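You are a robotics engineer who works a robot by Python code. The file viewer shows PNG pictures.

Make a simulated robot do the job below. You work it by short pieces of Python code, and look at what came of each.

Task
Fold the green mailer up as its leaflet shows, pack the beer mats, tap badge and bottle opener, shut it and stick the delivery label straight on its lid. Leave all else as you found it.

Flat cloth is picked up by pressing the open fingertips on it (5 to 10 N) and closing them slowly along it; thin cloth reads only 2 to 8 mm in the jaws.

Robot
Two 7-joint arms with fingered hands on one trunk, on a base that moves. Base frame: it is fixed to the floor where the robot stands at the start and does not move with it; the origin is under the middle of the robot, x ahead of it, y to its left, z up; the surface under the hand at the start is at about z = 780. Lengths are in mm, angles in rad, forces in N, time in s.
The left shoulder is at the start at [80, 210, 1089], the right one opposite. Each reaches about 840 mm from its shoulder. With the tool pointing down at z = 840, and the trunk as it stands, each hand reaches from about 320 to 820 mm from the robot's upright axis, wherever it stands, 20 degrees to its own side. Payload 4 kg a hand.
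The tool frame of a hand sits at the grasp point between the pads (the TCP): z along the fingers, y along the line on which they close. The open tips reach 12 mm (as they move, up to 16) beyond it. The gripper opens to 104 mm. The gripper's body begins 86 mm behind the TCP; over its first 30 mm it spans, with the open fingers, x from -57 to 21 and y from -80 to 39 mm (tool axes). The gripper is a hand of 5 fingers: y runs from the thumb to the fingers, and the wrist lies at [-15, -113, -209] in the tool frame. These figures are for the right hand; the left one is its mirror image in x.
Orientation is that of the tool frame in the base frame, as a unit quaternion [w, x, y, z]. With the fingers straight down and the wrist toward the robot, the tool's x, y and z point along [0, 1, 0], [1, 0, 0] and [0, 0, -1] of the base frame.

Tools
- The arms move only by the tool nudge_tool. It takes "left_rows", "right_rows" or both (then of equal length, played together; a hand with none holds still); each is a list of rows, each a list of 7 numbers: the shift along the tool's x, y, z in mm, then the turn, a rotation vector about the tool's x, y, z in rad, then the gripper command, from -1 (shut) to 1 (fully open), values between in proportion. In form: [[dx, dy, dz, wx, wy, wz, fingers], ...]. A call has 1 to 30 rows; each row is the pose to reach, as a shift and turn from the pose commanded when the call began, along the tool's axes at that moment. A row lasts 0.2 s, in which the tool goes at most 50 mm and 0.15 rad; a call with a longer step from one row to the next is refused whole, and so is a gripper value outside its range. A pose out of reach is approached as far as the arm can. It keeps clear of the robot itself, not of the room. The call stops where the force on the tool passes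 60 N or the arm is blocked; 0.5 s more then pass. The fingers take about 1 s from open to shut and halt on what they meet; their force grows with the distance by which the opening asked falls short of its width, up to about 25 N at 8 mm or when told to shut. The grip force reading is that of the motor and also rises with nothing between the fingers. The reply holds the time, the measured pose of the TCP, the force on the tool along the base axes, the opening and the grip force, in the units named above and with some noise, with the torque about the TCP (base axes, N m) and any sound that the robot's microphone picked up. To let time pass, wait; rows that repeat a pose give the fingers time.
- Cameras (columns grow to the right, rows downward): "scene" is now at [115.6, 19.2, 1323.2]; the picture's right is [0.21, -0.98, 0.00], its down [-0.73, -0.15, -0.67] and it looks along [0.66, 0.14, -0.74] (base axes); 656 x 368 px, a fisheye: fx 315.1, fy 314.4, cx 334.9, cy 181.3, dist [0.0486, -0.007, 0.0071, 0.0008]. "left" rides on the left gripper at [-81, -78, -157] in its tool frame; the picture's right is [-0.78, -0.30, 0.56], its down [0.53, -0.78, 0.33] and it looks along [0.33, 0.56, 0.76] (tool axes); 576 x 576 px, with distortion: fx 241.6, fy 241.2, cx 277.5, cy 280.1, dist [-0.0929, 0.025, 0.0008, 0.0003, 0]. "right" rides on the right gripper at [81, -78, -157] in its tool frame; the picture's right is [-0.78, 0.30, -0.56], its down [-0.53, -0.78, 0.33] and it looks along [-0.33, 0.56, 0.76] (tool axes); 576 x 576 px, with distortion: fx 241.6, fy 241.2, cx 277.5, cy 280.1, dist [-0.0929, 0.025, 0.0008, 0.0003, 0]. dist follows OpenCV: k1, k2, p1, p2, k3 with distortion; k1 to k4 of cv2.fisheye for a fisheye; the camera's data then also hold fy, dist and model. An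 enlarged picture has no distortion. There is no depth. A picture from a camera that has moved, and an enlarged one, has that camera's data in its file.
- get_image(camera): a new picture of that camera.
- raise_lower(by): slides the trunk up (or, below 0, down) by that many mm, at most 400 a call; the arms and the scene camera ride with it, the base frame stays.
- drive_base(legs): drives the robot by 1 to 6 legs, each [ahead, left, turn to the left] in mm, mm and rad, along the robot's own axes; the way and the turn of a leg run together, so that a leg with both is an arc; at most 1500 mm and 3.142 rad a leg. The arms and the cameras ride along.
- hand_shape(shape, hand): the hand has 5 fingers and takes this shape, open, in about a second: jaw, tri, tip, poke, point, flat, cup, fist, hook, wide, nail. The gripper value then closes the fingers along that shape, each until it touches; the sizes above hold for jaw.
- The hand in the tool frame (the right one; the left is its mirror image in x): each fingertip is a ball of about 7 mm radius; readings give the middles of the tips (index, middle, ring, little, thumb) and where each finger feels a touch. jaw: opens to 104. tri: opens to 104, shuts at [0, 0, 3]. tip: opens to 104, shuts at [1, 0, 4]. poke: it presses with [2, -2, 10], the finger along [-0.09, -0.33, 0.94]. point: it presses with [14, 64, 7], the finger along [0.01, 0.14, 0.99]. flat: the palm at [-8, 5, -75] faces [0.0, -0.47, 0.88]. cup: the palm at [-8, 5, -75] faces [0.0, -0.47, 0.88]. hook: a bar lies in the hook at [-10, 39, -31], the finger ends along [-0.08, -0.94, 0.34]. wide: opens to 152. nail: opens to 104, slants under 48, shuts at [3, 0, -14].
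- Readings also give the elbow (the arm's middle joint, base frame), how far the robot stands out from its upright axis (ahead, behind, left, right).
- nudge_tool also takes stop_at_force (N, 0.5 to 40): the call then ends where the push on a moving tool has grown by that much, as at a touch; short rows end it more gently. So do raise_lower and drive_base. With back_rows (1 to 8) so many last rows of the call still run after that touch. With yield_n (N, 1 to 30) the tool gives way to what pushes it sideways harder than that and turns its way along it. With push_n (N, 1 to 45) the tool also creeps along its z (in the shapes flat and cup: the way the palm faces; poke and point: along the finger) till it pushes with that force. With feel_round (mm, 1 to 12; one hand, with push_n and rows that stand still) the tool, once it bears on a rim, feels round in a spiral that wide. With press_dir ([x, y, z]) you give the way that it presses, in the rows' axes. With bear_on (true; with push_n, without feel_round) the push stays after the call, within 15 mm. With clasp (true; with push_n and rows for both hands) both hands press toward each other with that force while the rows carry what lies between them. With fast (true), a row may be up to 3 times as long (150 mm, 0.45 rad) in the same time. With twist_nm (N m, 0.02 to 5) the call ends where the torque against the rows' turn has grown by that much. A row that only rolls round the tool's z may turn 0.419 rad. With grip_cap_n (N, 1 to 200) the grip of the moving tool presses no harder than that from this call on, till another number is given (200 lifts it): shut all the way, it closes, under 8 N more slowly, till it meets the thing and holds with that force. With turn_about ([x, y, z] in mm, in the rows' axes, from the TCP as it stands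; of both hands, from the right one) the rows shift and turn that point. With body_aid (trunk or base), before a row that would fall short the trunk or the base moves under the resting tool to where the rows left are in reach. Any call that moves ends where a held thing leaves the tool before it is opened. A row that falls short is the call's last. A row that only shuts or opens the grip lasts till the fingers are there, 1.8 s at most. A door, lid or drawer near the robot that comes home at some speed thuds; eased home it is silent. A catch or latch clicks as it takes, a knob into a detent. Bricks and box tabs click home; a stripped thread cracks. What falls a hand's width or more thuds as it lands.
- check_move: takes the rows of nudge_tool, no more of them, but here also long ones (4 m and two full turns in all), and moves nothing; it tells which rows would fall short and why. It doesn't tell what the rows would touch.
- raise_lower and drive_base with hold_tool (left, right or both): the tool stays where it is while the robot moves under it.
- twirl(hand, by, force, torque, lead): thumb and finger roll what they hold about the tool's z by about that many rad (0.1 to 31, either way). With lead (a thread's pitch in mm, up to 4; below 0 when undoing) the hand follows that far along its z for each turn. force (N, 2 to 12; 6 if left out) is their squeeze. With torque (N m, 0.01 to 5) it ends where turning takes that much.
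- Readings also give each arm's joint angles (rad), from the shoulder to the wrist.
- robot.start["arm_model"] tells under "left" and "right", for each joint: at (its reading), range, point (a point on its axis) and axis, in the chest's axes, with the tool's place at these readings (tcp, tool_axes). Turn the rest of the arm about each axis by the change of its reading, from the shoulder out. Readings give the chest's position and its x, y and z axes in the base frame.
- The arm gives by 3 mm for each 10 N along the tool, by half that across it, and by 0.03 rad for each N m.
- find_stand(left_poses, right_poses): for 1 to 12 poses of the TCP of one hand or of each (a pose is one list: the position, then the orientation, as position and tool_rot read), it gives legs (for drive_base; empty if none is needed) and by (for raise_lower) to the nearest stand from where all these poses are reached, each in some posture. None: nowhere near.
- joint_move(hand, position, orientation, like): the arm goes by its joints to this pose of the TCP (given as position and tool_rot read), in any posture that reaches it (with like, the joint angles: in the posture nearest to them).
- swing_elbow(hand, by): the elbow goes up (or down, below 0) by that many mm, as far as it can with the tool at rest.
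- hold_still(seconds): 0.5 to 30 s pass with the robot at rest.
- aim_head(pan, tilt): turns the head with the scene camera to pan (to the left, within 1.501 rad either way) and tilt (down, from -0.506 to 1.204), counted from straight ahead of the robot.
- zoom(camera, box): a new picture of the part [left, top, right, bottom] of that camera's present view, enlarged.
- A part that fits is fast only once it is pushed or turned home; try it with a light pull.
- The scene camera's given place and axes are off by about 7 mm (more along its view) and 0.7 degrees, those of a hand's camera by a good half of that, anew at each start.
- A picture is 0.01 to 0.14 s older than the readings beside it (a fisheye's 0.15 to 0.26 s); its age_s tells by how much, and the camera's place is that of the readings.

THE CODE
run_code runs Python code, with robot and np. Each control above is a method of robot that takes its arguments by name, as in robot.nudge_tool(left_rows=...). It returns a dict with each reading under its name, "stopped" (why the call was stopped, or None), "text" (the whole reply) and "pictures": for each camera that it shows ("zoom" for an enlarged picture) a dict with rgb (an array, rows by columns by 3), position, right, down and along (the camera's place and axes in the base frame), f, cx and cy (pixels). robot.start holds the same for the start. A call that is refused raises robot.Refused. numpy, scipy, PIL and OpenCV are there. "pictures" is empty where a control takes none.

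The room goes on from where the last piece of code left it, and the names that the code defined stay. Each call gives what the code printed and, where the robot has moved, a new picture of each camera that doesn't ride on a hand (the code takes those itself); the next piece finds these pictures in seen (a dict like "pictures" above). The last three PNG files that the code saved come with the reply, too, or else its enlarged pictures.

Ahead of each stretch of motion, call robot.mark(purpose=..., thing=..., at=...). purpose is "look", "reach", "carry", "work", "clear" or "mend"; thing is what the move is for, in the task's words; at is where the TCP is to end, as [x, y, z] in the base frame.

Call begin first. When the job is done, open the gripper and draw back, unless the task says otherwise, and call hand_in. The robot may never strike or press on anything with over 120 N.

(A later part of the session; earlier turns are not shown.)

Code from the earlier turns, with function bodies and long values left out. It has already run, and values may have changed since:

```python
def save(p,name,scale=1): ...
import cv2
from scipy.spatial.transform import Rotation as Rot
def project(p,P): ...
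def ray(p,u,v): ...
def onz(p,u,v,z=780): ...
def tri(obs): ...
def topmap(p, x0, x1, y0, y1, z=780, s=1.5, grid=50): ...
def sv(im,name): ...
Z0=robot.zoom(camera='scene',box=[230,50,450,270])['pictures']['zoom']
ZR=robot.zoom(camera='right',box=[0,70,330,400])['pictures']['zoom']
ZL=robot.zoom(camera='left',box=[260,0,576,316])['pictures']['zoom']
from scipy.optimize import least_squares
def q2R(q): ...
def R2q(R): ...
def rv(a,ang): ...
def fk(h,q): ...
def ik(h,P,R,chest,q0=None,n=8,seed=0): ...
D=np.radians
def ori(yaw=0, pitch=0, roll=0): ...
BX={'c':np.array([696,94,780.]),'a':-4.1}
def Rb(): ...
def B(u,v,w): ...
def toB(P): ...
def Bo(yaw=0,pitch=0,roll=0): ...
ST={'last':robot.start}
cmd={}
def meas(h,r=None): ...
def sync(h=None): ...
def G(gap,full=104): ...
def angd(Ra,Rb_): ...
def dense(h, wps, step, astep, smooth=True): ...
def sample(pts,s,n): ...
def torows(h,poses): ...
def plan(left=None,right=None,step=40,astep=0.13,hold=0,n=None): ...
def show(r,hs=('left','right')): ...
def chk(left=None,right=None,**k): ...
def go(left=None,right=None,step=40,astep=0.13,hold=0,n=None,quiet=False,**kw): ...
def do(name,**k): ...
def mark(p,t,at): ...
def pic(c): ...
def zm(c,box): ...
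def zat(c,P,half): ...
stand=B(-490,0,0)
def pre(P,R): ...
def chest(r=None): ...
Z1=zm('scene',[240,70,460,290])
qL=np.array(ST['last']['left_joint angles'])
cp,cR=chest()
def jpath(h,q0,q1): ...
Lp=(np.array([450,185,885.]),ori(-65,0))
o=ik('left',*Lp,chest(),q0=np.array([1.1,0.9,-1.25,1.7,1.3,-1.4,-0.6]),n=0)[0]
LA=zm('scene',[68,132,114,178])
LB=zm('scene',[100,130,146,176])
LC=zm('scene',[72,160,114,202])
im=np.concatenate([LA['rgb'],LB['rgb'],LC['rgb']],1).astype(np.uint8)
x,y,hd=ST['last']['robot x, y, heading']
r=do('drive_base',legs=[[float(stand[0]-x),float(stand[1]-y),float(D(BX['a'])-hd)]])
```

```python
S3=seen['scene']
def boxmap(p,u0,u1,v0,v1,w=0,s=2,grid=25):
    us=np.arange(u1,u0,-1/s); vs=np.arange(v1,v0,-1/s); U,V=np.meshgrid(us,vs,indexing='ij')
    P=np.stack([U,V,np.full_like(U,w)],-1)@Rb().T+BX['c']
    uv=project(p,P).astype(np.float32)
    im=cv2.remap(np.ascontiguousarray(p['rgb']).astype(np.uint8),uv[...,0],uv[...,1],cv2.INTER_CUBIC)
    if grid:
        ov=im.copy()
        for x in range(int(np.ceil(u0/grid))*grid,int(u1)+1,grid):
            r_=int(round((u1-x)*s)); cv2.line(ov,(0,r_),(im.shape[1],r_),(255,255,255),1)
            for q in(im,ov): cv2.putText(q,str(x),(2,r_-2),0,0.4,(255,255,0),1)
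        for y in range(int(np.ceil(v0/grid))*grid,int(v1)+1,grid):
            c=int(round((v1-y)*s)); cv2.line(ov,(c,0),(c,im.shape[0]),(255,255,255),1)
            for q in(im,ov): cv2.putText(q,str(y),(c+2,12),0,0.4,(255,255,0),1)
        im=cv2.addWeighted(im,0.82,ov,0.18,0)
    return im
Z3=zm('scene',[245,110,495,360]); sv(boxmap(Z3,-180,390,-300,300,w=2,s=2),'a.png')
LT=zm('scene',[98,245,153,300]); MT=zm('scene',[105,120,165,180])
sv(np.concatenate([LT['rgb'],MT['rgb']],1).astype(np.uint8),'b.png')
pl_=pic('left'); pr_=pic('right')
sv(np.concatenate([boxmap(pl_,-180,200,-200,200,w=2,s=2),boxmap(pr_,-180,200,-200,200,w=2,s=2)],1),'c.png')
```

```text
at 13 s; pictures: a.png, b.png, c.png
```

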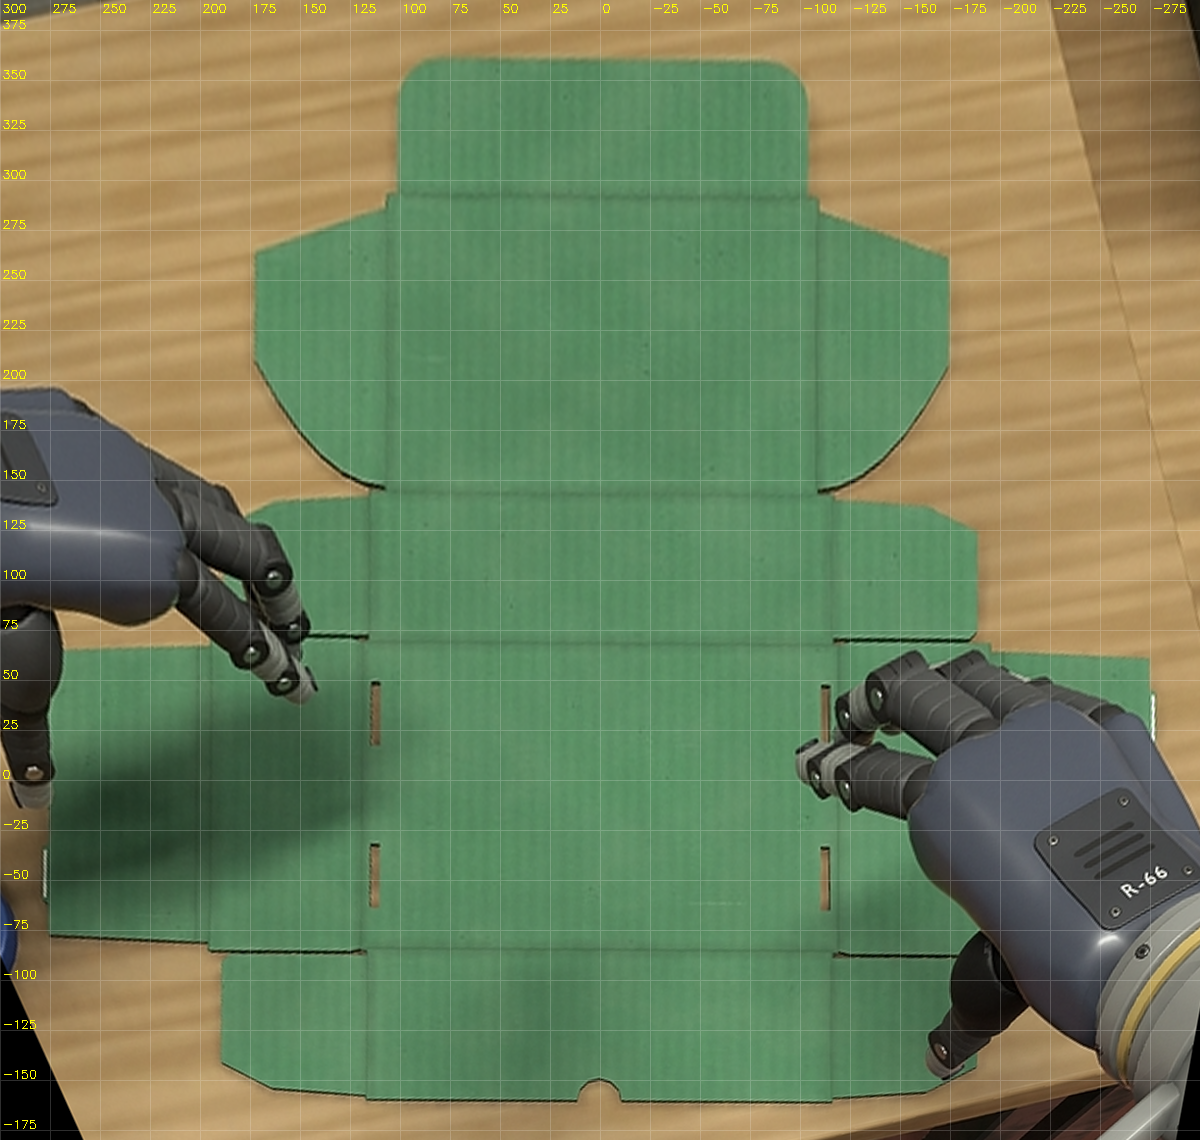

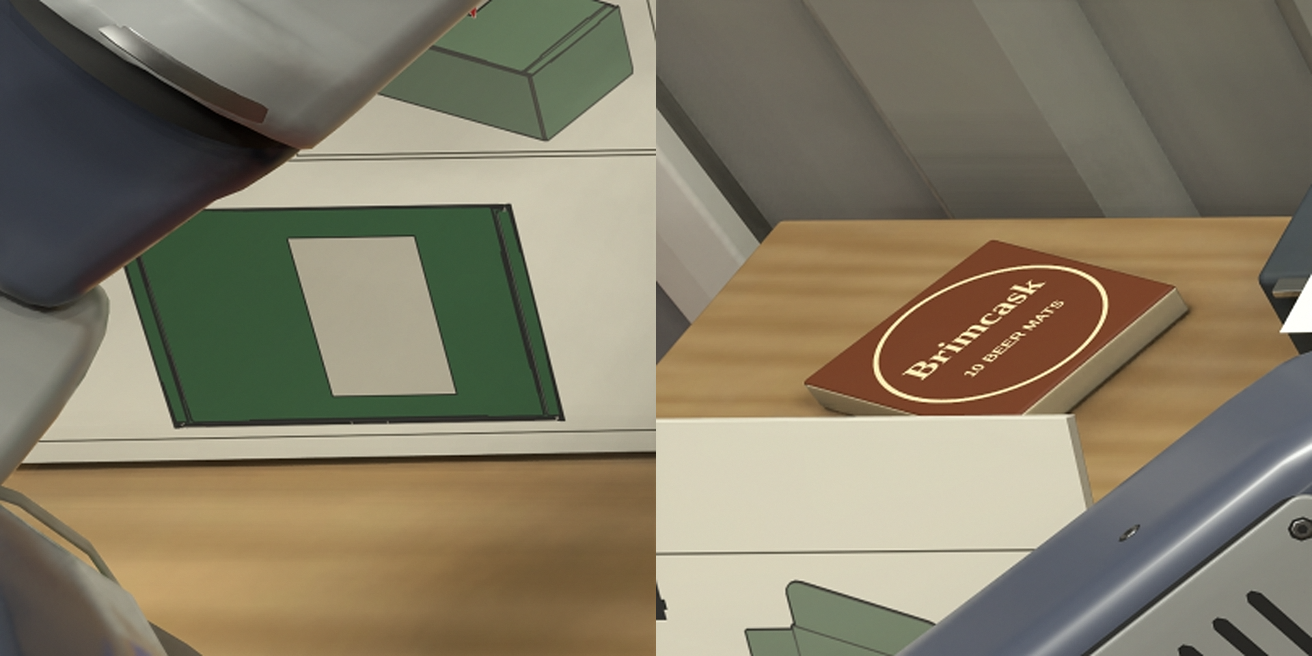

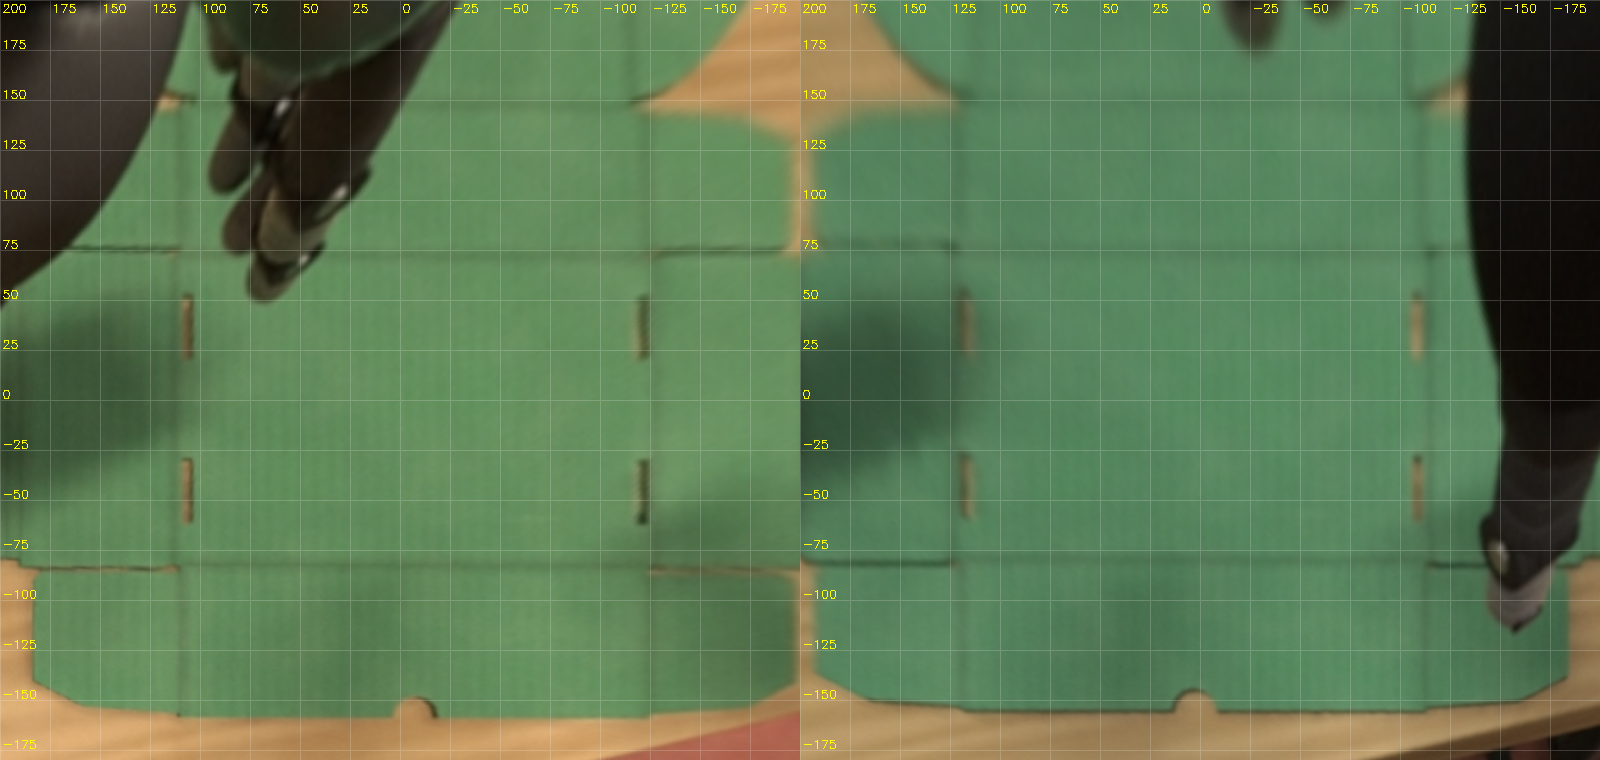

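```python
VIEWS=[('scene',Z0),('scene',Z1),('scene',Z3),('right',ZR),('left',ZL),('left',pl_),('right',pr_)]
BX['c']=B(-4.5,-1,0)
do('aim_head',pan=0.0,tilt=1.0)
mark('reach','green mailer front wall',B(-150,-65,30))
r=do('hand_shape',shape='nail',hand='right')
Lw=[(B(25,75,60),Bo(-70,0)),(B(35,45,24),None)]
Rw=[(B(-150,-68,40),Bo(15,12),G(36))]
chk(Lw,Rw)
r=go(Lw,Rw,hold=1)
print(r['right_fingertips'])
pl_=pic('left'); pr_=pic('right'); VIEWS+= [('left',pl_),('right',pr_)]
save(pl_,'a.png',1.5); save(zat('left',meas('right')[0],50),'b.png',1.3); save(zat('right',meas('right')[0],70),'c.png',1.3)
```

```text
every row is in reach
left fingertips at the last pose, as now bent (base frame): [[739.0, 79.0, 799.0], [756.0, 83.0, 798.0], [773.0, 86.0, 802.0], [786.0, 93.0, 821.0], [713.0, 193.0, 800.0]]
right fingertips at the last pose, as now bent (base frame): [[593.0, 47.0, 830.0], [526.0, 25.0, 865.0], [524.0, 8.0, 871.0], [524.0, -4.0, 875.0], [481.0, 25.0, 806.0]]
t 17.7 stopped: None left joints allow a turn about the tool's z of: [1.92, -3.665] right joints allow a turn about the tool's z of: [0.0, -1.745]
  left B [38.3 46.2 20.2] F_B [ 0.5 -0.5 -0.6] T [0.01, -0.03, 0.0] gap 103.8 gf 0.0 elbow [ 508.  471. 1002.] q [ 0.6   0.99 -1.42  1.34  1.32 -1.02 -0.62]
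  right B [-150.2  -68.5   40.9] F_B [-0.4  0.1 -0.2] T [0.0, 0.01, -0.05] gap 36.6 gf 0.1 elbow [ 92. -15. 944.] q [ 0.38 -0.67 -0.67  2.27 -0.26 -0.85 -0.18]
[[1.6, 25.1, -14.1], [-8.7, -3.9, -47.8], [-24.8, -7.3, -54.8], [-36.5, -8.1, -61.9], [1.5, -25.3, -16.1]]
at 18 s; pictures: scene, a.png, b.png, c.png
```

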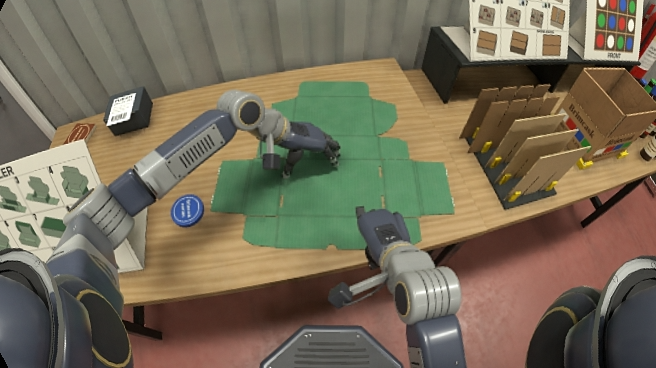

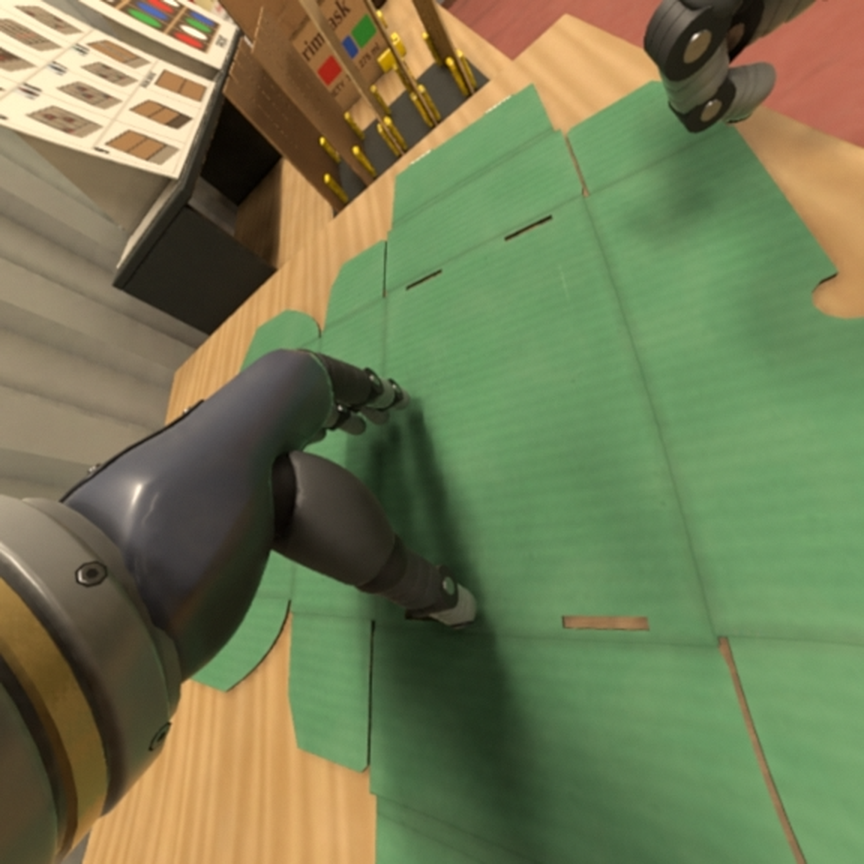

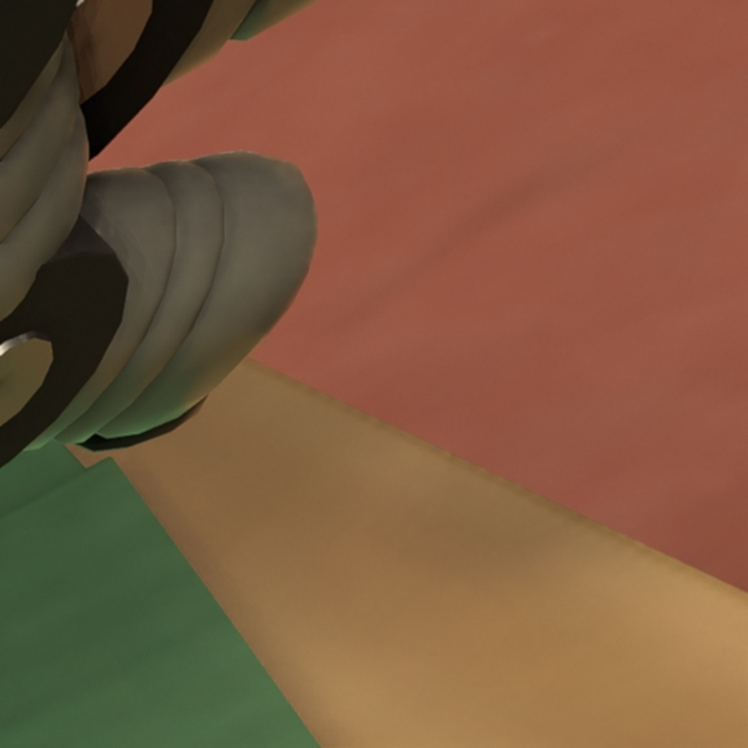

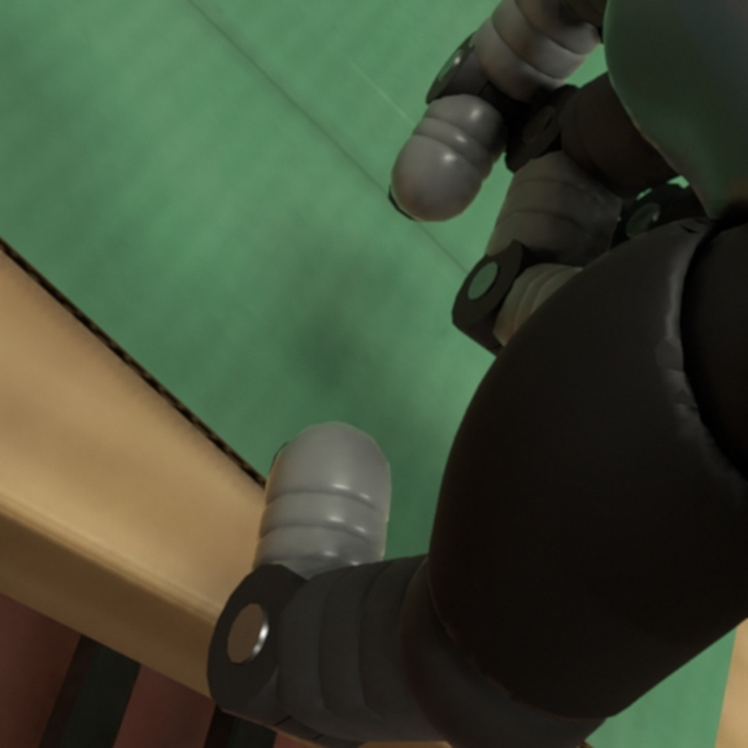

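```python
sync()
mark('work','green mailer base (hold down)',B(38,46,13))
r=go(left=[(meas('left')[0]-[0,0,14],None)],step=3,stop_at_force=4)
print(r['text'][:400])
r=go(left=[(None,None)],hold=3,push_n=10,bear_on=True)
print([l for l in r['text'].split('\n') if 'touch' in l or 'push' in l])
def toolmap(p,h,x,y0=-70,y1=70,z0=-80,z1=15,s=6):
    P,R=meas(h); ys=np.arange(y0,y1,1/s); zs=np.arange(z0,z1,1/s); Z,Y=np.meshgrid(zs,ys,indexing='ij')
    uv=project(p,np.stack([np.full_like(Y,x),Y,Z],-1)@R.T+P).astype(np.float32)
    im=cv2.remap(np.ascontiguousarray(p['rgb']).astype(np.uint8),uv[...,0],uv[...,1],cv2.INTER_CUBIC)
    for y in range(y0,y1,10): cv2.line(im,(int((y-y0)*s),0),(int((y-y0)*s),im.shape[0]),(200,200,200),1); cv2.putText(im,str(y),(int((y-y0)*s),12),0,0.4,(255,255,0),1)
    for z in range(z0,z1,10): cv2.line(im,(0,int((z-z0)*s)),(im.shape[1],int((z-z0)*s)),(200,200,200),1); cv2.putText(im,str(z),(0,int((z-z0)*s)),0,0.4,(255,255,0),1)
    return im
P,R=meas('right')
zl=zat('left',P+R@[0,0,-20],75); save(zl,'b.png',1.6)
zr=zat('right',P+R@[0,0,-20],110)
sv(np.concatenate([toolmap(zl,'right',1.5),toolmap(zr,'right',10)],1),'a.png')
```

```text
t 19.2 stopped: stopped in row 5 (left hand): the force on the tool changed by as much as was asked; the commanded pose now lies on the row's line, as far along as the tool got left_touch: [None, [6.7, 61.7, 12.0], None, None, None] left joints allow a turn about the tool's z of: [1.92, -3.665] stopped in row 5 (left hand): the force on the tool changed by as much as was asked; the commanded pose now lies on the row's line, as far along as the tool got
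  left B [34.5 45.1 13.4] F_B [ 0.  -0.1  0.8] T [-0.02, -0.03, 0.0] gap 103.4 gf 0.1 elbow [506. 469. 998.] q [ 0.6   0.97 -1.43  1.34  1.31 -1.01 -0.63]
t: 19.2
left_position: [729.1, 135.8, 793.4]
left_tool_rot: [0.0, 0.99, 0.141, 0.001]
left_force: [0.0, -0.1, 0.8]
left_torque: [-0.02, -0.03, 0.0]
left_finger_gap: 103.4
left_grasp_force: 0.1
left_shape: jaw
left_fingertips: [[-5.9, 58.2, 3.2], [10.8, 59.2, 4.1], [27.7, 60.5, 0.8], [43.0, 57.1, -19.4], [0.5, -58.8, 1.3]]
left_touch: [-, [6.7, 61.7, 12.0], -, -, -]
left_joint angles: [0.604, 0.97,
t 20.2 stopped: None left_mean force: [-0.68, 1.85, 7.14] left_still pressing with: 10 left_touch: [None, [7.9, 61.2, 10.8], None, None, None] right_mean force: [-0.2, -0.17, -0.16] left joints allow a turn about the tool's z of: [1.745, -3.665]
  left B [36.2 45.2 14. ] F_B [-2.2  3.1 11.7] T [-0.58, -0.25, 0.0] gap 103.4 gf 0.1 elbow [502. 468. 996.] q [ 0.61  0.96 -1.42  1.33  1.32 -0.99 -0.65]
['left_touch: [-, [7.9, 61.2, 10.8], -, -, -]']
at 20 s; pictures: scene, b.png, a.png
```

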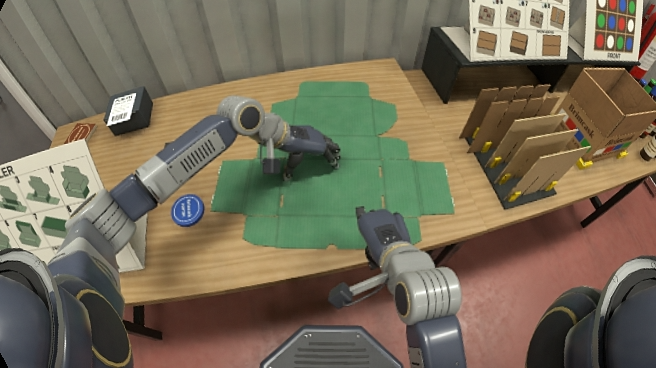

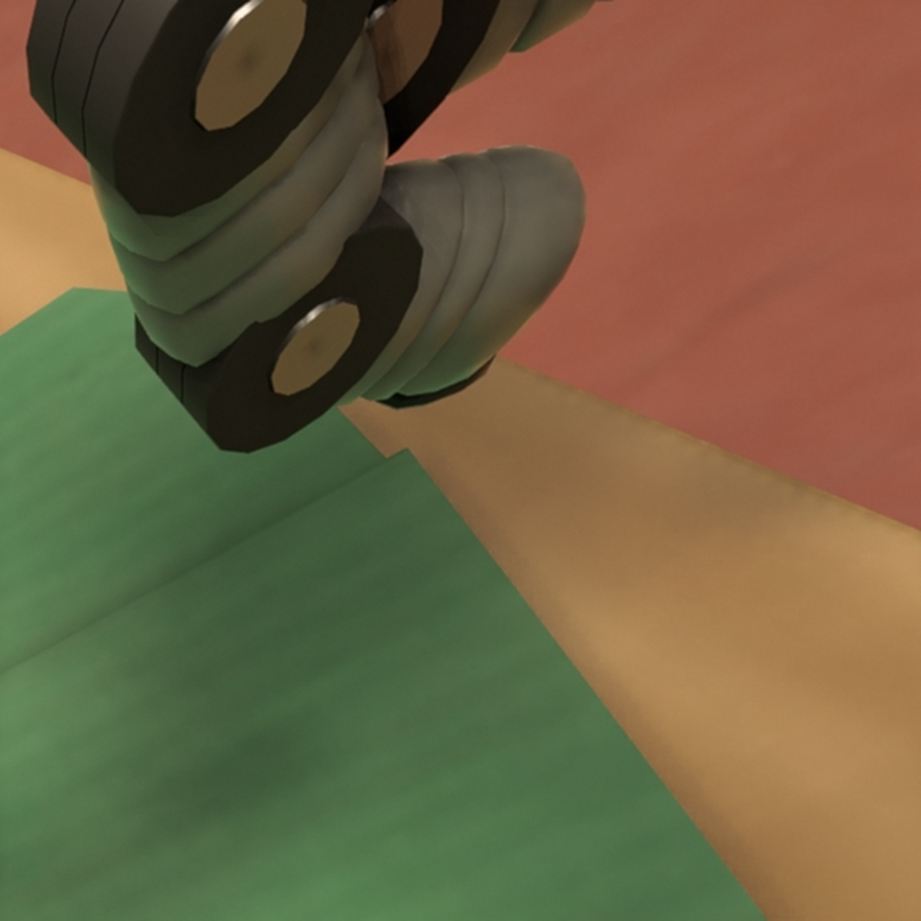

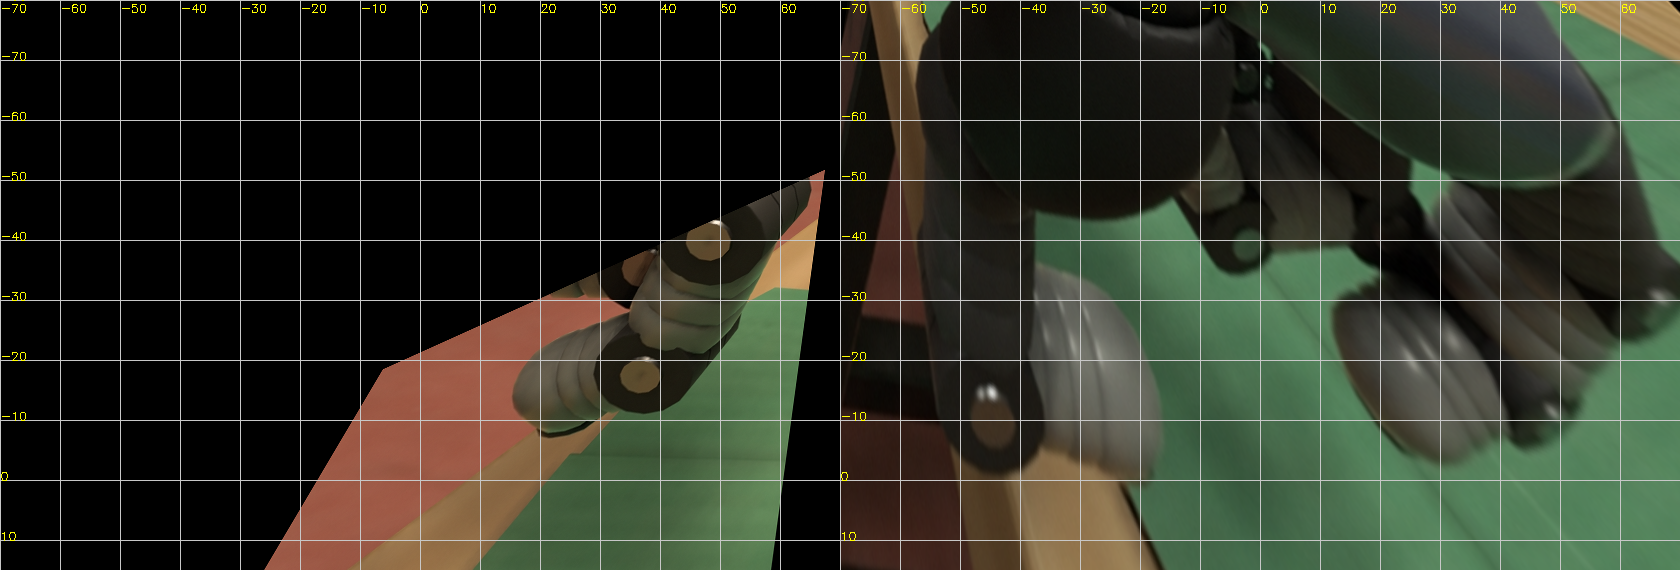

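```python
VIEWS+=[('left',pic('left')),('right',pic('right')),('scene',zm('scene',[205,60,465,320]))]
def patch(p,P0,half,s=3,w=2):
    a=np.arange(half,-half-1e-6,-1/s); U,V=np.meshgrid(a,a,indexing='ij')
    P=np.stack([U,V,np.zeros_like(U)],-1)@Rb().T+P0
    uv=project(p,P).astype(np.float32); H,W=p['rgb'].shape[:2]
    if uv.min()<0 or uv[...,0].max()>W-1 or uv[...,1].max()>H-1: return None
    im=cv2.remap(np.ascontiguousarray(p['rgb']).astype(np.float32),uv[...,0],uv[...,1],cv2.INTER_LINEAR)
    g=(im[...,1]-im[...,0])/(im.sum(-1)+30)
    return cv2.GaussianBlur(g,(0,0),2.0)
FE=[(33,112),(-48,112.5),(32,-113),(-49,-112.5),(-153,0.5),(263,172),(262,-174),(291,106),(290,-108),(355,95),(353,-98),(146,112),(144,-114),(-85,193),(-78,275),(-143,187),(61,-274),(128,-184),(68,-192),(66,275),(70,192),(130,184),(-78,-275),(-86,-192)]
FP=[B(u+4.5,v+1,2) for u,v in FE]
obs=[]
for j,P0 in enumerate(FP):
    # reference: Z3 when free of the hands, else Z1
    for ref in ([Z3] if j<19 else [Z1]):
        T=patch(ref,P0,18 if j<4 else 13)
    if T is None: continue
    for i,(c,p) in enumerate(VIEWS):
        I=patch(p,P0,(18 if j<4 else 13)+16)
        if I is None: continue
        m=cv2.matchTemplate(I,T,cv2.TM_CCOEFF_NORMED); r_,c_=np.unravel_index(m.argmax(),m.shape)
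        if m.max()>0.9 and 0<r_<m.shape[0]-1 and 0<c_<m.shape[1]-1:
            du=-(r_-48)/3; dv=-(c_-48)/3
            obs.append((i,j,project(p,P0+Rb()@[du,dv,0])))
print(len(obs),[sum(o[0]==i for o in obs) for i in range(len(VIEWS))])
CI={'scene':0,'left':1,'right':2}
def corr(p,x):
    Rm=np.array([p['right'],p['down'],p['along']],float).T
    U_,_,Vt=np.linalg.svd(Rm); Rm=U_@Vt
    R2=Rm@Rot.from_rotvec(x[3:6]).as_matrix(); q=dict(p); q['position']=np.asarray(p['position'])+Rm@x[:3]
    q['right'],q['down'],q['along']=R2.T; return q
def resid(x,pr=True):
    out=[]; cams=[corr(p,x[6*CI[c]:6*CI[c]+6]) for c,p in VIEWS]
    sh=x[18:21]; pts=x[21:].reshape(-1,2)
    for i,j,uv in obs:
        P=np.array([*pts[j],782+x[20]])
        if i in(0,1,3,4): P=P+[sh[0],sh[1],0]
        out+=list((onz(cams[i],uv[0],uv[1],P[2])-P)[:2]/ (1.0 if i not in (3,4) else 1.5))
    for k,(sp,sr) in enumerate([(7,0.012),(4,0.007),(4,0.007)]): out+=list(x[6*k:6*k+3]/sp)+list(x[6*k+3:6*k+6]/sr)
    out+=list(sh/[1.5,1.5,0.7])+list((pts-np.array(FP)[:,:2]).ravel()/30)
    return np.array(out)
x0=np.concatenate([np.zeros(21),np.array(FP)[:,:2].ravel()])
sol=least_squares(resid,x0,loss='soft_l1',x_scale=np.r_[np.tile([1,1,1,.003,.003,.003],3),np.ones(len(x0)-18)],max_nfev=25)
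print(np.sqrt(np.mean(resid(x0)[:2*len(obs)]**2)),np.sqrt(np.mean(sol.fun[:2*len(obs)]**2)))
for c in CI: print(c,np.round(sol.x[6*CI[c]:6*CI[c]+3],1),np.round(np.degrees(sol.x[6*CI[c]+3:6*CI[c]+6]),2).tolist())
print(sol.x[18:21]); pts=sol.x[21:].reshape(-1,2)
for j in range(len(FE)): print(FE[j],toB([*pts[j],780])[:2],sum(o[1]==j for o in obs))
```

```text
180 [18, 17, 19, 16, 20, 16, 16, 11, 9, 11, 9, 18]
5.264068279292796 1.7841810004537906
scene [0.9 7.3 4.5] [0.66, 0.15, -0.67]
left [4.8 1.9 3.2] [-0.08, -0.71, -0.23]
right [ 4.3  3.  -3.2] [-0.25, 0.11, -0.44]
[-0.6 -0.4  0.3]
(33, 112) [ 40.3 109.7] 7
(-48, 112.5) [-40.4 109.5] 12
(32, -113) [  42.  -114.6] 1
(-49, -112.5) [ -38.6 -114.1] 9
(-153, 0.5) [-144.3   -2.6] 10
(263, 172) [271.2 171.5] 7
(262, -174) [ 275.2 -174.3] 8
(291, 106) [299.1 106. ] 9
(290, -108) [ 301.8 -108.6] 11
(355, 95) [365.5  95.7] 7
(353, -98) [366.6 -97. ] 7
(146, 112) [153.7 111.1] 8
(144, -114) [ 155.2 -114.6] 8
(-85, 193) [-78.8 189.1] 9
(-78, 275) [-72.2 270. ] 4
(-143, 187) [-136.1  182.2] 7
(61, -274) [  73.6 -275.8] 6
(128, -184) [ 139.8 -184.6] 8
(68, -192) [  79.2 -193.4] 1
(66, 275) [ 73.2 275.3] 9
(70, 192) [ 78.  192.3] 8
(130, 184) [139.9 185.1] 10
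(-78, -275) [ -65.3 -276.3] 6
(-86, -192) [ -74.1 -192.7] 8
at 20 s; pictures: 059_zoom.png
```

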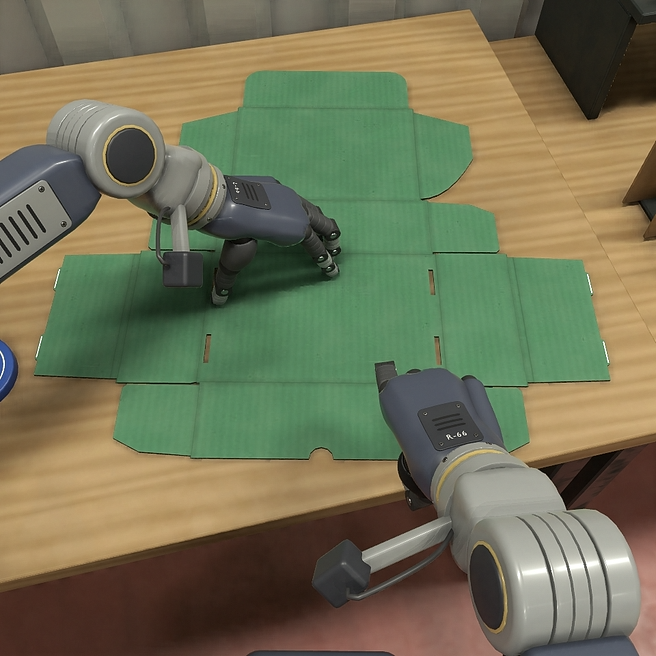

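```python
CAL={c:sol.x[6*CI[c]:6*CI[c]+6].copy() for c in CI}
rr=sol.fun[:2*len(obs)].reshape(-1,2)
print([np.round(np.median(rr[[k for k,o in enumerate(obs) if o[0]==i]],0),1).tolist() for i in range(len(VIEWS))])
BX['c']=B(0.8,-2.3,0); BX['a']=-3.7
def pic(c): return corr(robot.get_image(camera=c)['pictures'][c],CAL[c])
def zm(c,box): return corr(robot.zoom(camera=c,box=[int(round(b)) for b in box])['pictures']['zoom'],CAL[c])
def at(Ppt,R,tl): return np.asarray(Ppt)-R@np.asarray(tl,float)   # TCP that puts tool point tl at Ppt
def tips(h): 
    P,R=meas(h); return np.array(ST['last'][h+'_fingertips'])@R.T+P
def tipsB(h): return np.array([toB(t) for t in tips(h)])
sync('right')
Rs=Bo(10,8); TH=[1.5,-29.5,-16.1]
mark('reach','green mailer front wall',at(B(-168,-65,7),Rs,TH))
r=go(right=[(at(B(-168,-65,15),Rs,TH),Rs,G(44))],step=15,hold=1)
print(r['right_fingertips'],tipsB('right')[[0,4]])
r=go(right=[(cmd['right'][0]-[0,0,12],None)],step=2,stop_at_force=2.5)
print(r.get('right_touch'),tipsB('right')[[0,4]])
P,R=meas('right')
save(zat('left',tips('right')[4],48),'a.png',1.5); save(zat('right',tips('right')[4],48),'b.png',1.5)
```

```text
[[0.4, 0.4], [-0.7, -0.3], [0.1, -0.4], [0.2, -0.2], [0.0, -0.1], [-0.8, 0.1], [0.4, 0.1], [0.3, 0.2], [-1.0, 0.1], [1.7, -0.5], [-0.1, 0.4], [0.0, 0.2]]
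t 21.5 stopped: None left_still pressing with: 10 left_touch: [None, [8.1, 61.2, 12.1], None, None, None] right joints allow a turn about the tool's z of: [0.0, -5.061]
  right B [-138.   -61.     2.1] F_B [-0.7 -0.1 -0.2] T [-0.01, 0.0, 0.01] gap 44.1 gf 0.2 elbow [116. -14. 924.] q [ 0.45 -0.57 -0.75  2.12 -0.38 -0.89 -0.01]
[[0.7, 29.2, -13.8], [-8.7, -3.9, -47.8], [-24.8, -7.3, -54.8], [-36.5, -8.1, -61.9], [2.2, -30.7, -15.0]] [[-111.6  -55.6   19.8]
 [-170.4  -64.5   12.7]]
t 23.0 stopped: stopped in row 5 (right hand): the force on the tool changed by as much as was asked; the commanded pose now lies on the row's line, as far along as the tool got left_still pressing with: 10 left_touch: [None, [8.5, 62.3, 12.9], None, None, None] right_touch: [None, None, None, None, [-3.2, -33.7, -7.2]] right joints allow a turn about the tool's z of: [0.0, -5.061] stopped in row 5 (right hand): the force on the tool changed by as much as was asked; the commanded pose now lies on the row's line, as far along as the tool got
  right B [-136.   -61.3   -2.5] F_B [ 0.6 -1.  -0.7] T [0.0, 0.01, 0.01] gap 44.1 gf 0.0 elbow [118. -17. 926.] q [ 0.45 -0.57 -0.74  2.1  -0.37 -0.87 -0.01]
[None, None, None, None, [-3.2, -33.7, -7.2]] [[-109.5  -55.8   15.2]
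 [-168.4  -64.7    8.1]]
at 23 s; pictures: scene, a.png, b.png
```

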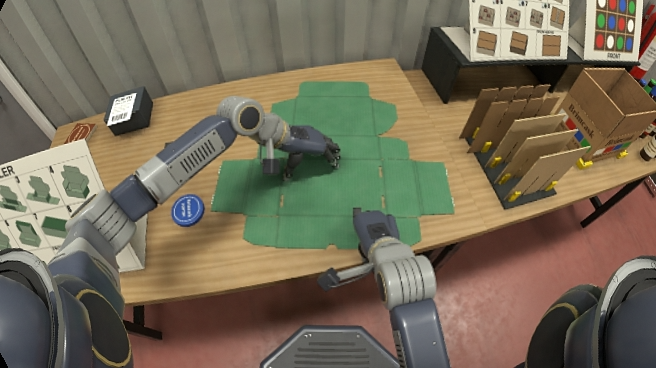

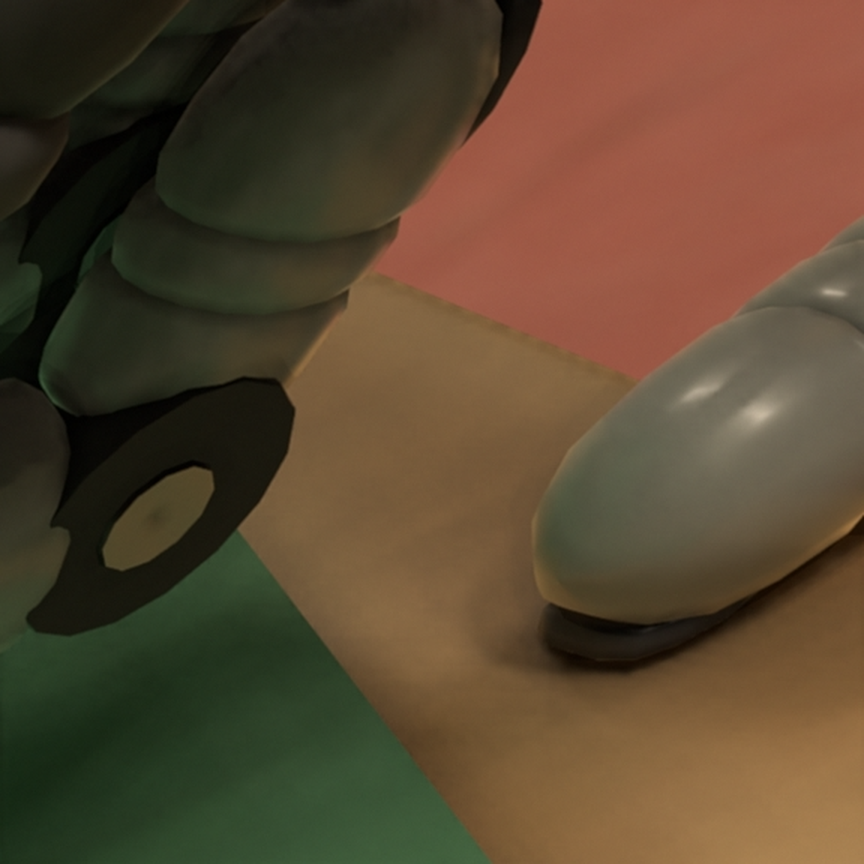

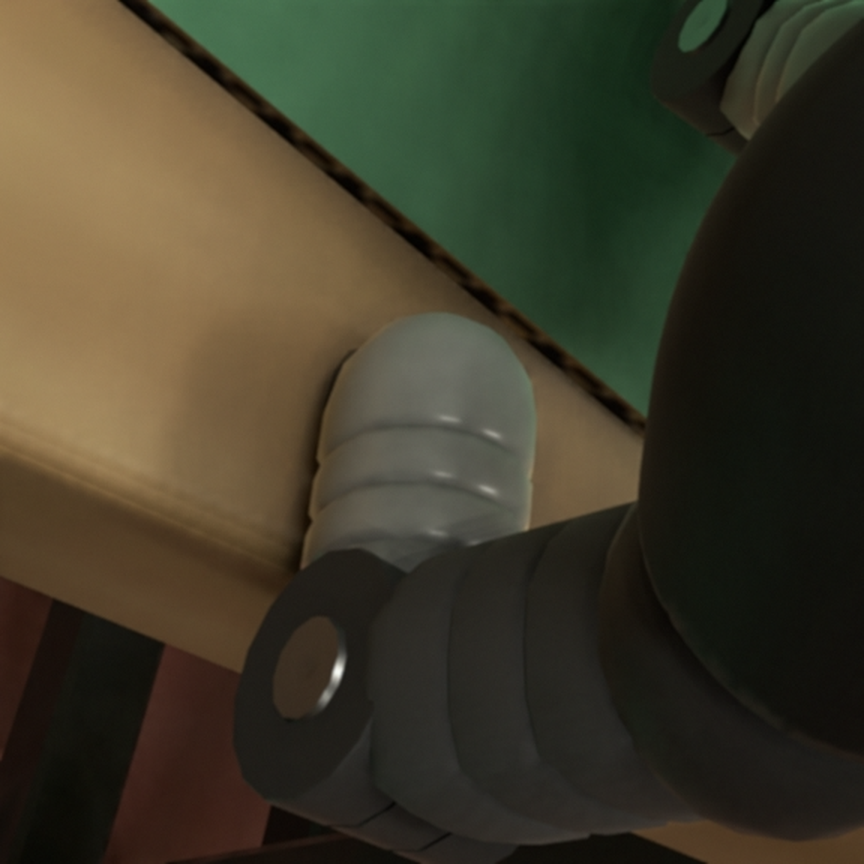

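```python
zl=zat('left',tips('right')[4],60)
def planemap(p,O,ex,ey,x0,x1,y0,y1,s=10,grid=5):
    xs=np.arange(x0,x1,1/s); ys=np.arange(y1,y0,-1/s); Y,X=np.meshgrid(ys,xs,indexing='ij')
    uv=project(p,np.asarray(O)+X[...,None]*np.asarray(ex)+Y[...,None]*np.asarray(ey)).astype(np.float32)
    im=cv2.remap(np.ascontiguousarray(p['rgb']).astype(np.uint8),uv[...,0],uv[...,1],cv2.INTER_CUBIC)
    ov=im.copy()
    for x in range(int(np.ceil(x0/grid))*grid,int(x1),grid):
        c=int((x-x0)*s); cv2.line(ov,(c,0),(c,im.shape[0]),(255,255,255),1)
        for q in (im,ov): cv2.putText(q,str(x),(c+1,12),0,0.4,(255,255,0),1)
    for y in range(int(np.ceil(y0/grid))*grid,int(y1),grid):
        r_=int((y1-y)*s); cv2.line(ov,(0,r_),(im.shape[1],r_),(255,255,255),1)
        for q in (im,ov): cv2.putText(q,str(y),(0,r_-1),0,0.4,(255,255,0),1)
    return cv2.addWeighted(im,0.8,ov,0.2,0)
def gam(im,g=0.6): return (255*(im/255.)**g).astype(np.uint8)
P,R=meas('right'); T=tips('right')[4]; ex=R[:,1]*[1,1,0]; ex/=np.linalg.norm(ex)
print(R, zl['position']-T)
sv(gam(np.concatenate([planemap(zl,T+R[:,0]*d,ex,[0,0,1],-25,20,-18,18,s=18) for d in (0,5)],1)),'a.png')
```

```text
[[-0.1  1.   0.1]
 [ 1.   0.1  0. ]
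 [-0.   0.1 -1. ]] [107.5 155.1 154.9]
at 23 s; pictures: a.png
```

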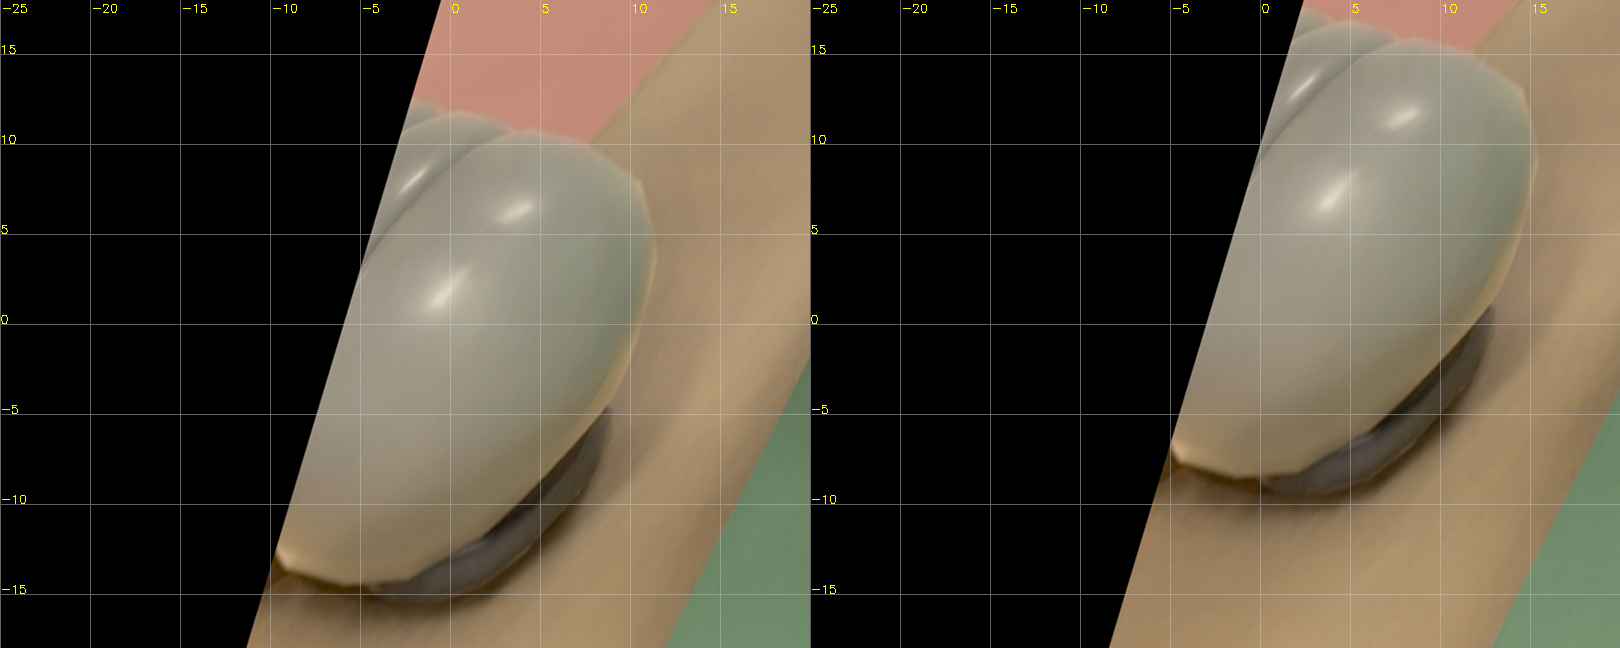

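```python
def rep(r,h):
    print('   touch',r.get(h+'_touch'),'meanF',None if r.get(h+'_mean force') is None else Rb().T@np.array(r[h+'_mean force']),'idx,thumb',tipsB(h)[0],tipsB(h)[4], [l for l in r['text'].split('\n') if 'sound' in l or 'click' in l or 'thud' in l])
def show(r,hs=('left','right')):
    print('t',r['t'],'stopped:',(r['stopped'] or '')[:110])
    for h in hs:
        P,R=meas(h,r)
        print(' ',h,'B',toB(P),'F_B',Rb().T@np.array(r[h+'_force']),'T',r[h+'_torque'],'gap',r[h+'_finger_gap'],'gf',r[h+'_grasp_force'],'elbow',np.round(r[h+'_elbow']),'q',np.array2string(np.array(r[h+'_joint angles']),precision=2)); rep(r,h)
    ex={k:r[k] for k in r if k not in robot.start and not any(s in k for s in('touch','mean force','joints allow','pictures','stopped'))}
    if ex: print('  ',ex)
sync('right'); TH=[2.2,-30.7,-15.0]
mark('work','green mailer front wall',at(B(-156,-64,8),Bo(10,5),TH))
T=tips('right')[4]
r=go(right=[(at(T+Rb()@[6,0,0],Bo(10,5),TH),Bo(10,5))],step=3,hold=2,push_n=3)
r=go(right=[(cmd['right'][0]+Rb()@[8,0,0],None)],step=1.5,hold=2,push_n=3)
save(zat('left',tips('right')[4],48),'a.png',1.5); save(zat('right',tips('right')[4],48),'b.png',1.5)
```

```text
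t 24.3 stopped: 
  right B [-129.3  -62.2   -3.6] F_B [-0.3  0.3  0.8] T [-0.02, 0.04, 0.0] gap 44.1 gf 0.0 elbow [134. -22. 916.] q [ 0.5  -0.5  -0.8   2.09 -0.37 -0.98  0.01]
   touch [None, None, None, None, [-2.3, -32.8, -7.1]] meanF [-0.2  0.7  2.1] idx,thumb [-102.   -56.7   12.7] [-161.1  -65.5    8.6] []
   {'left_still pressing with': 10}
t 26.0 stopped: 
  right B [-125.   -63.2   -4.2] F_B [-3.8 -1.1  0.3] T [-0.05, 0.01, -0.01] gap 43.5 gf 0.2 elbow [145. -23. 910.] q [ 0.51 -0.47 -0.83  2.07 -0.36 -1.    0.02]
   touch [None, None, None, None, [-2.9, -26.8, -5.7]] meanF [-4.2 -0.4  2.6] idx,thumb [-97.6 -57.6  12. ] [-156.8  -67.7    6.9] []
   {'left_still pressing with': 10}
at 26 s; pictures: scene, a.png, b.png
```

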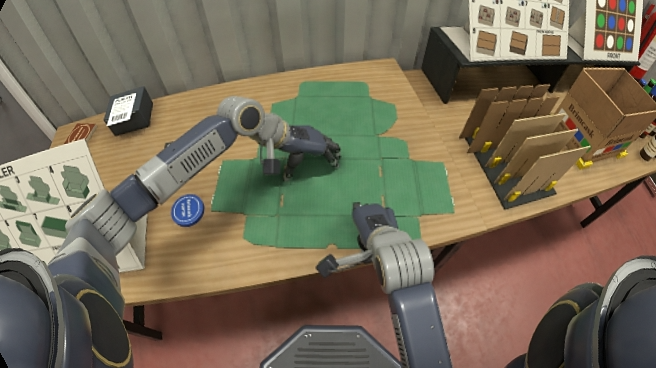

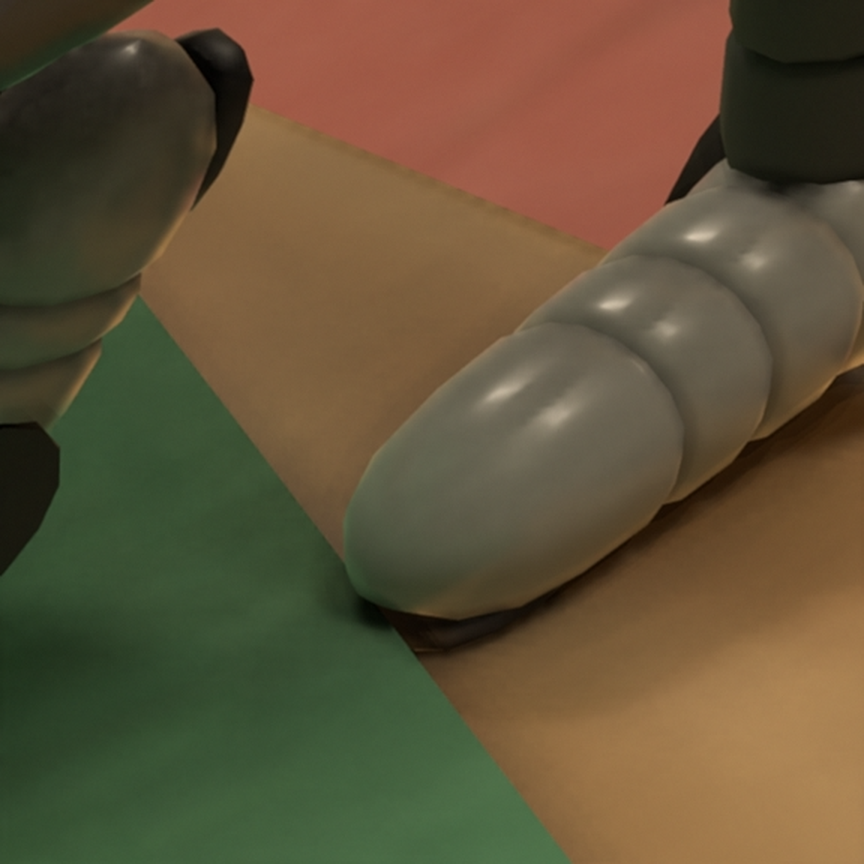

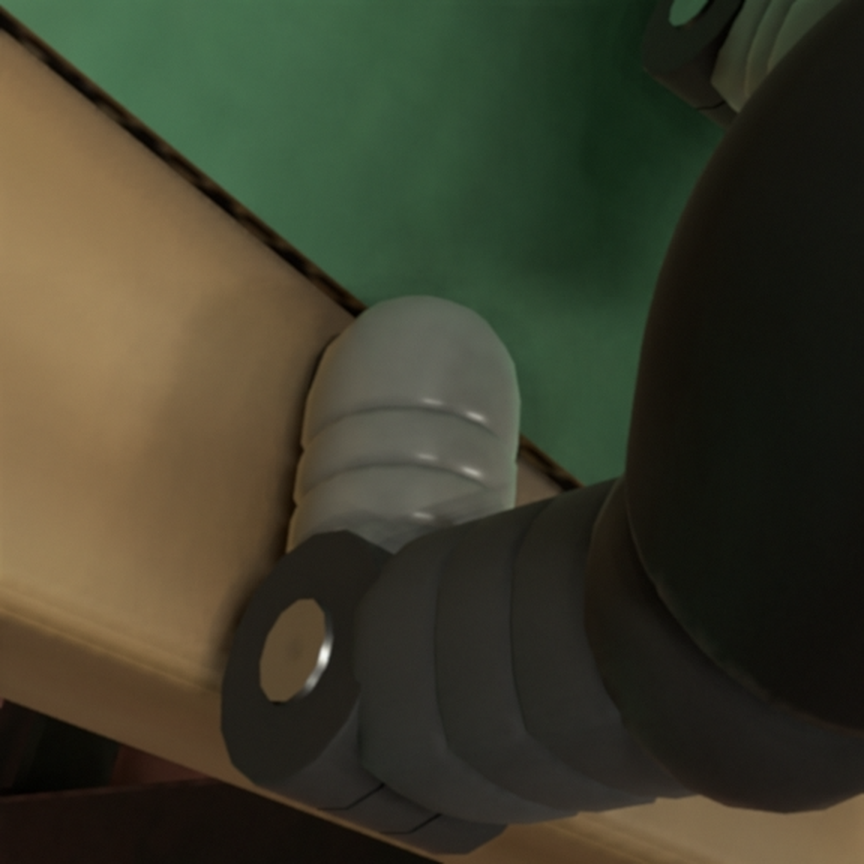

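```python
P0=cmd['right'][0]
r=go(right=[(P0+Rb()@[0.3,0,6],None),(P0+Rb()@[1.5,0,14],None)],step=2.5,hold=2)
save(zat('left',tips('right')[4],70),'a.png',1.5); save(zat('right',tips('right')[4],90),'b.png',1.5)
```

```text
t 28.0 stopped: 
  right B [-120.9  -61.7    9.8] F_B [-0.3 -0.5 -0.5] T [0.01, 0.02, 0.01] gap 43.7 gf 0.3 elbow [150. -27. 904.] q [ 0.52 -0.44 -0.86  2.1  -0.37 -1.06  0.04]
   touch None meanF [-0.3  0.3 -0.1] idx,thumb [-93.6 -56.2  26.1] [-150.4  -66.2   22.6] []
   {'left_still pressing with': 10}
at 29 s; pictures: scene, a.png, b.png
```

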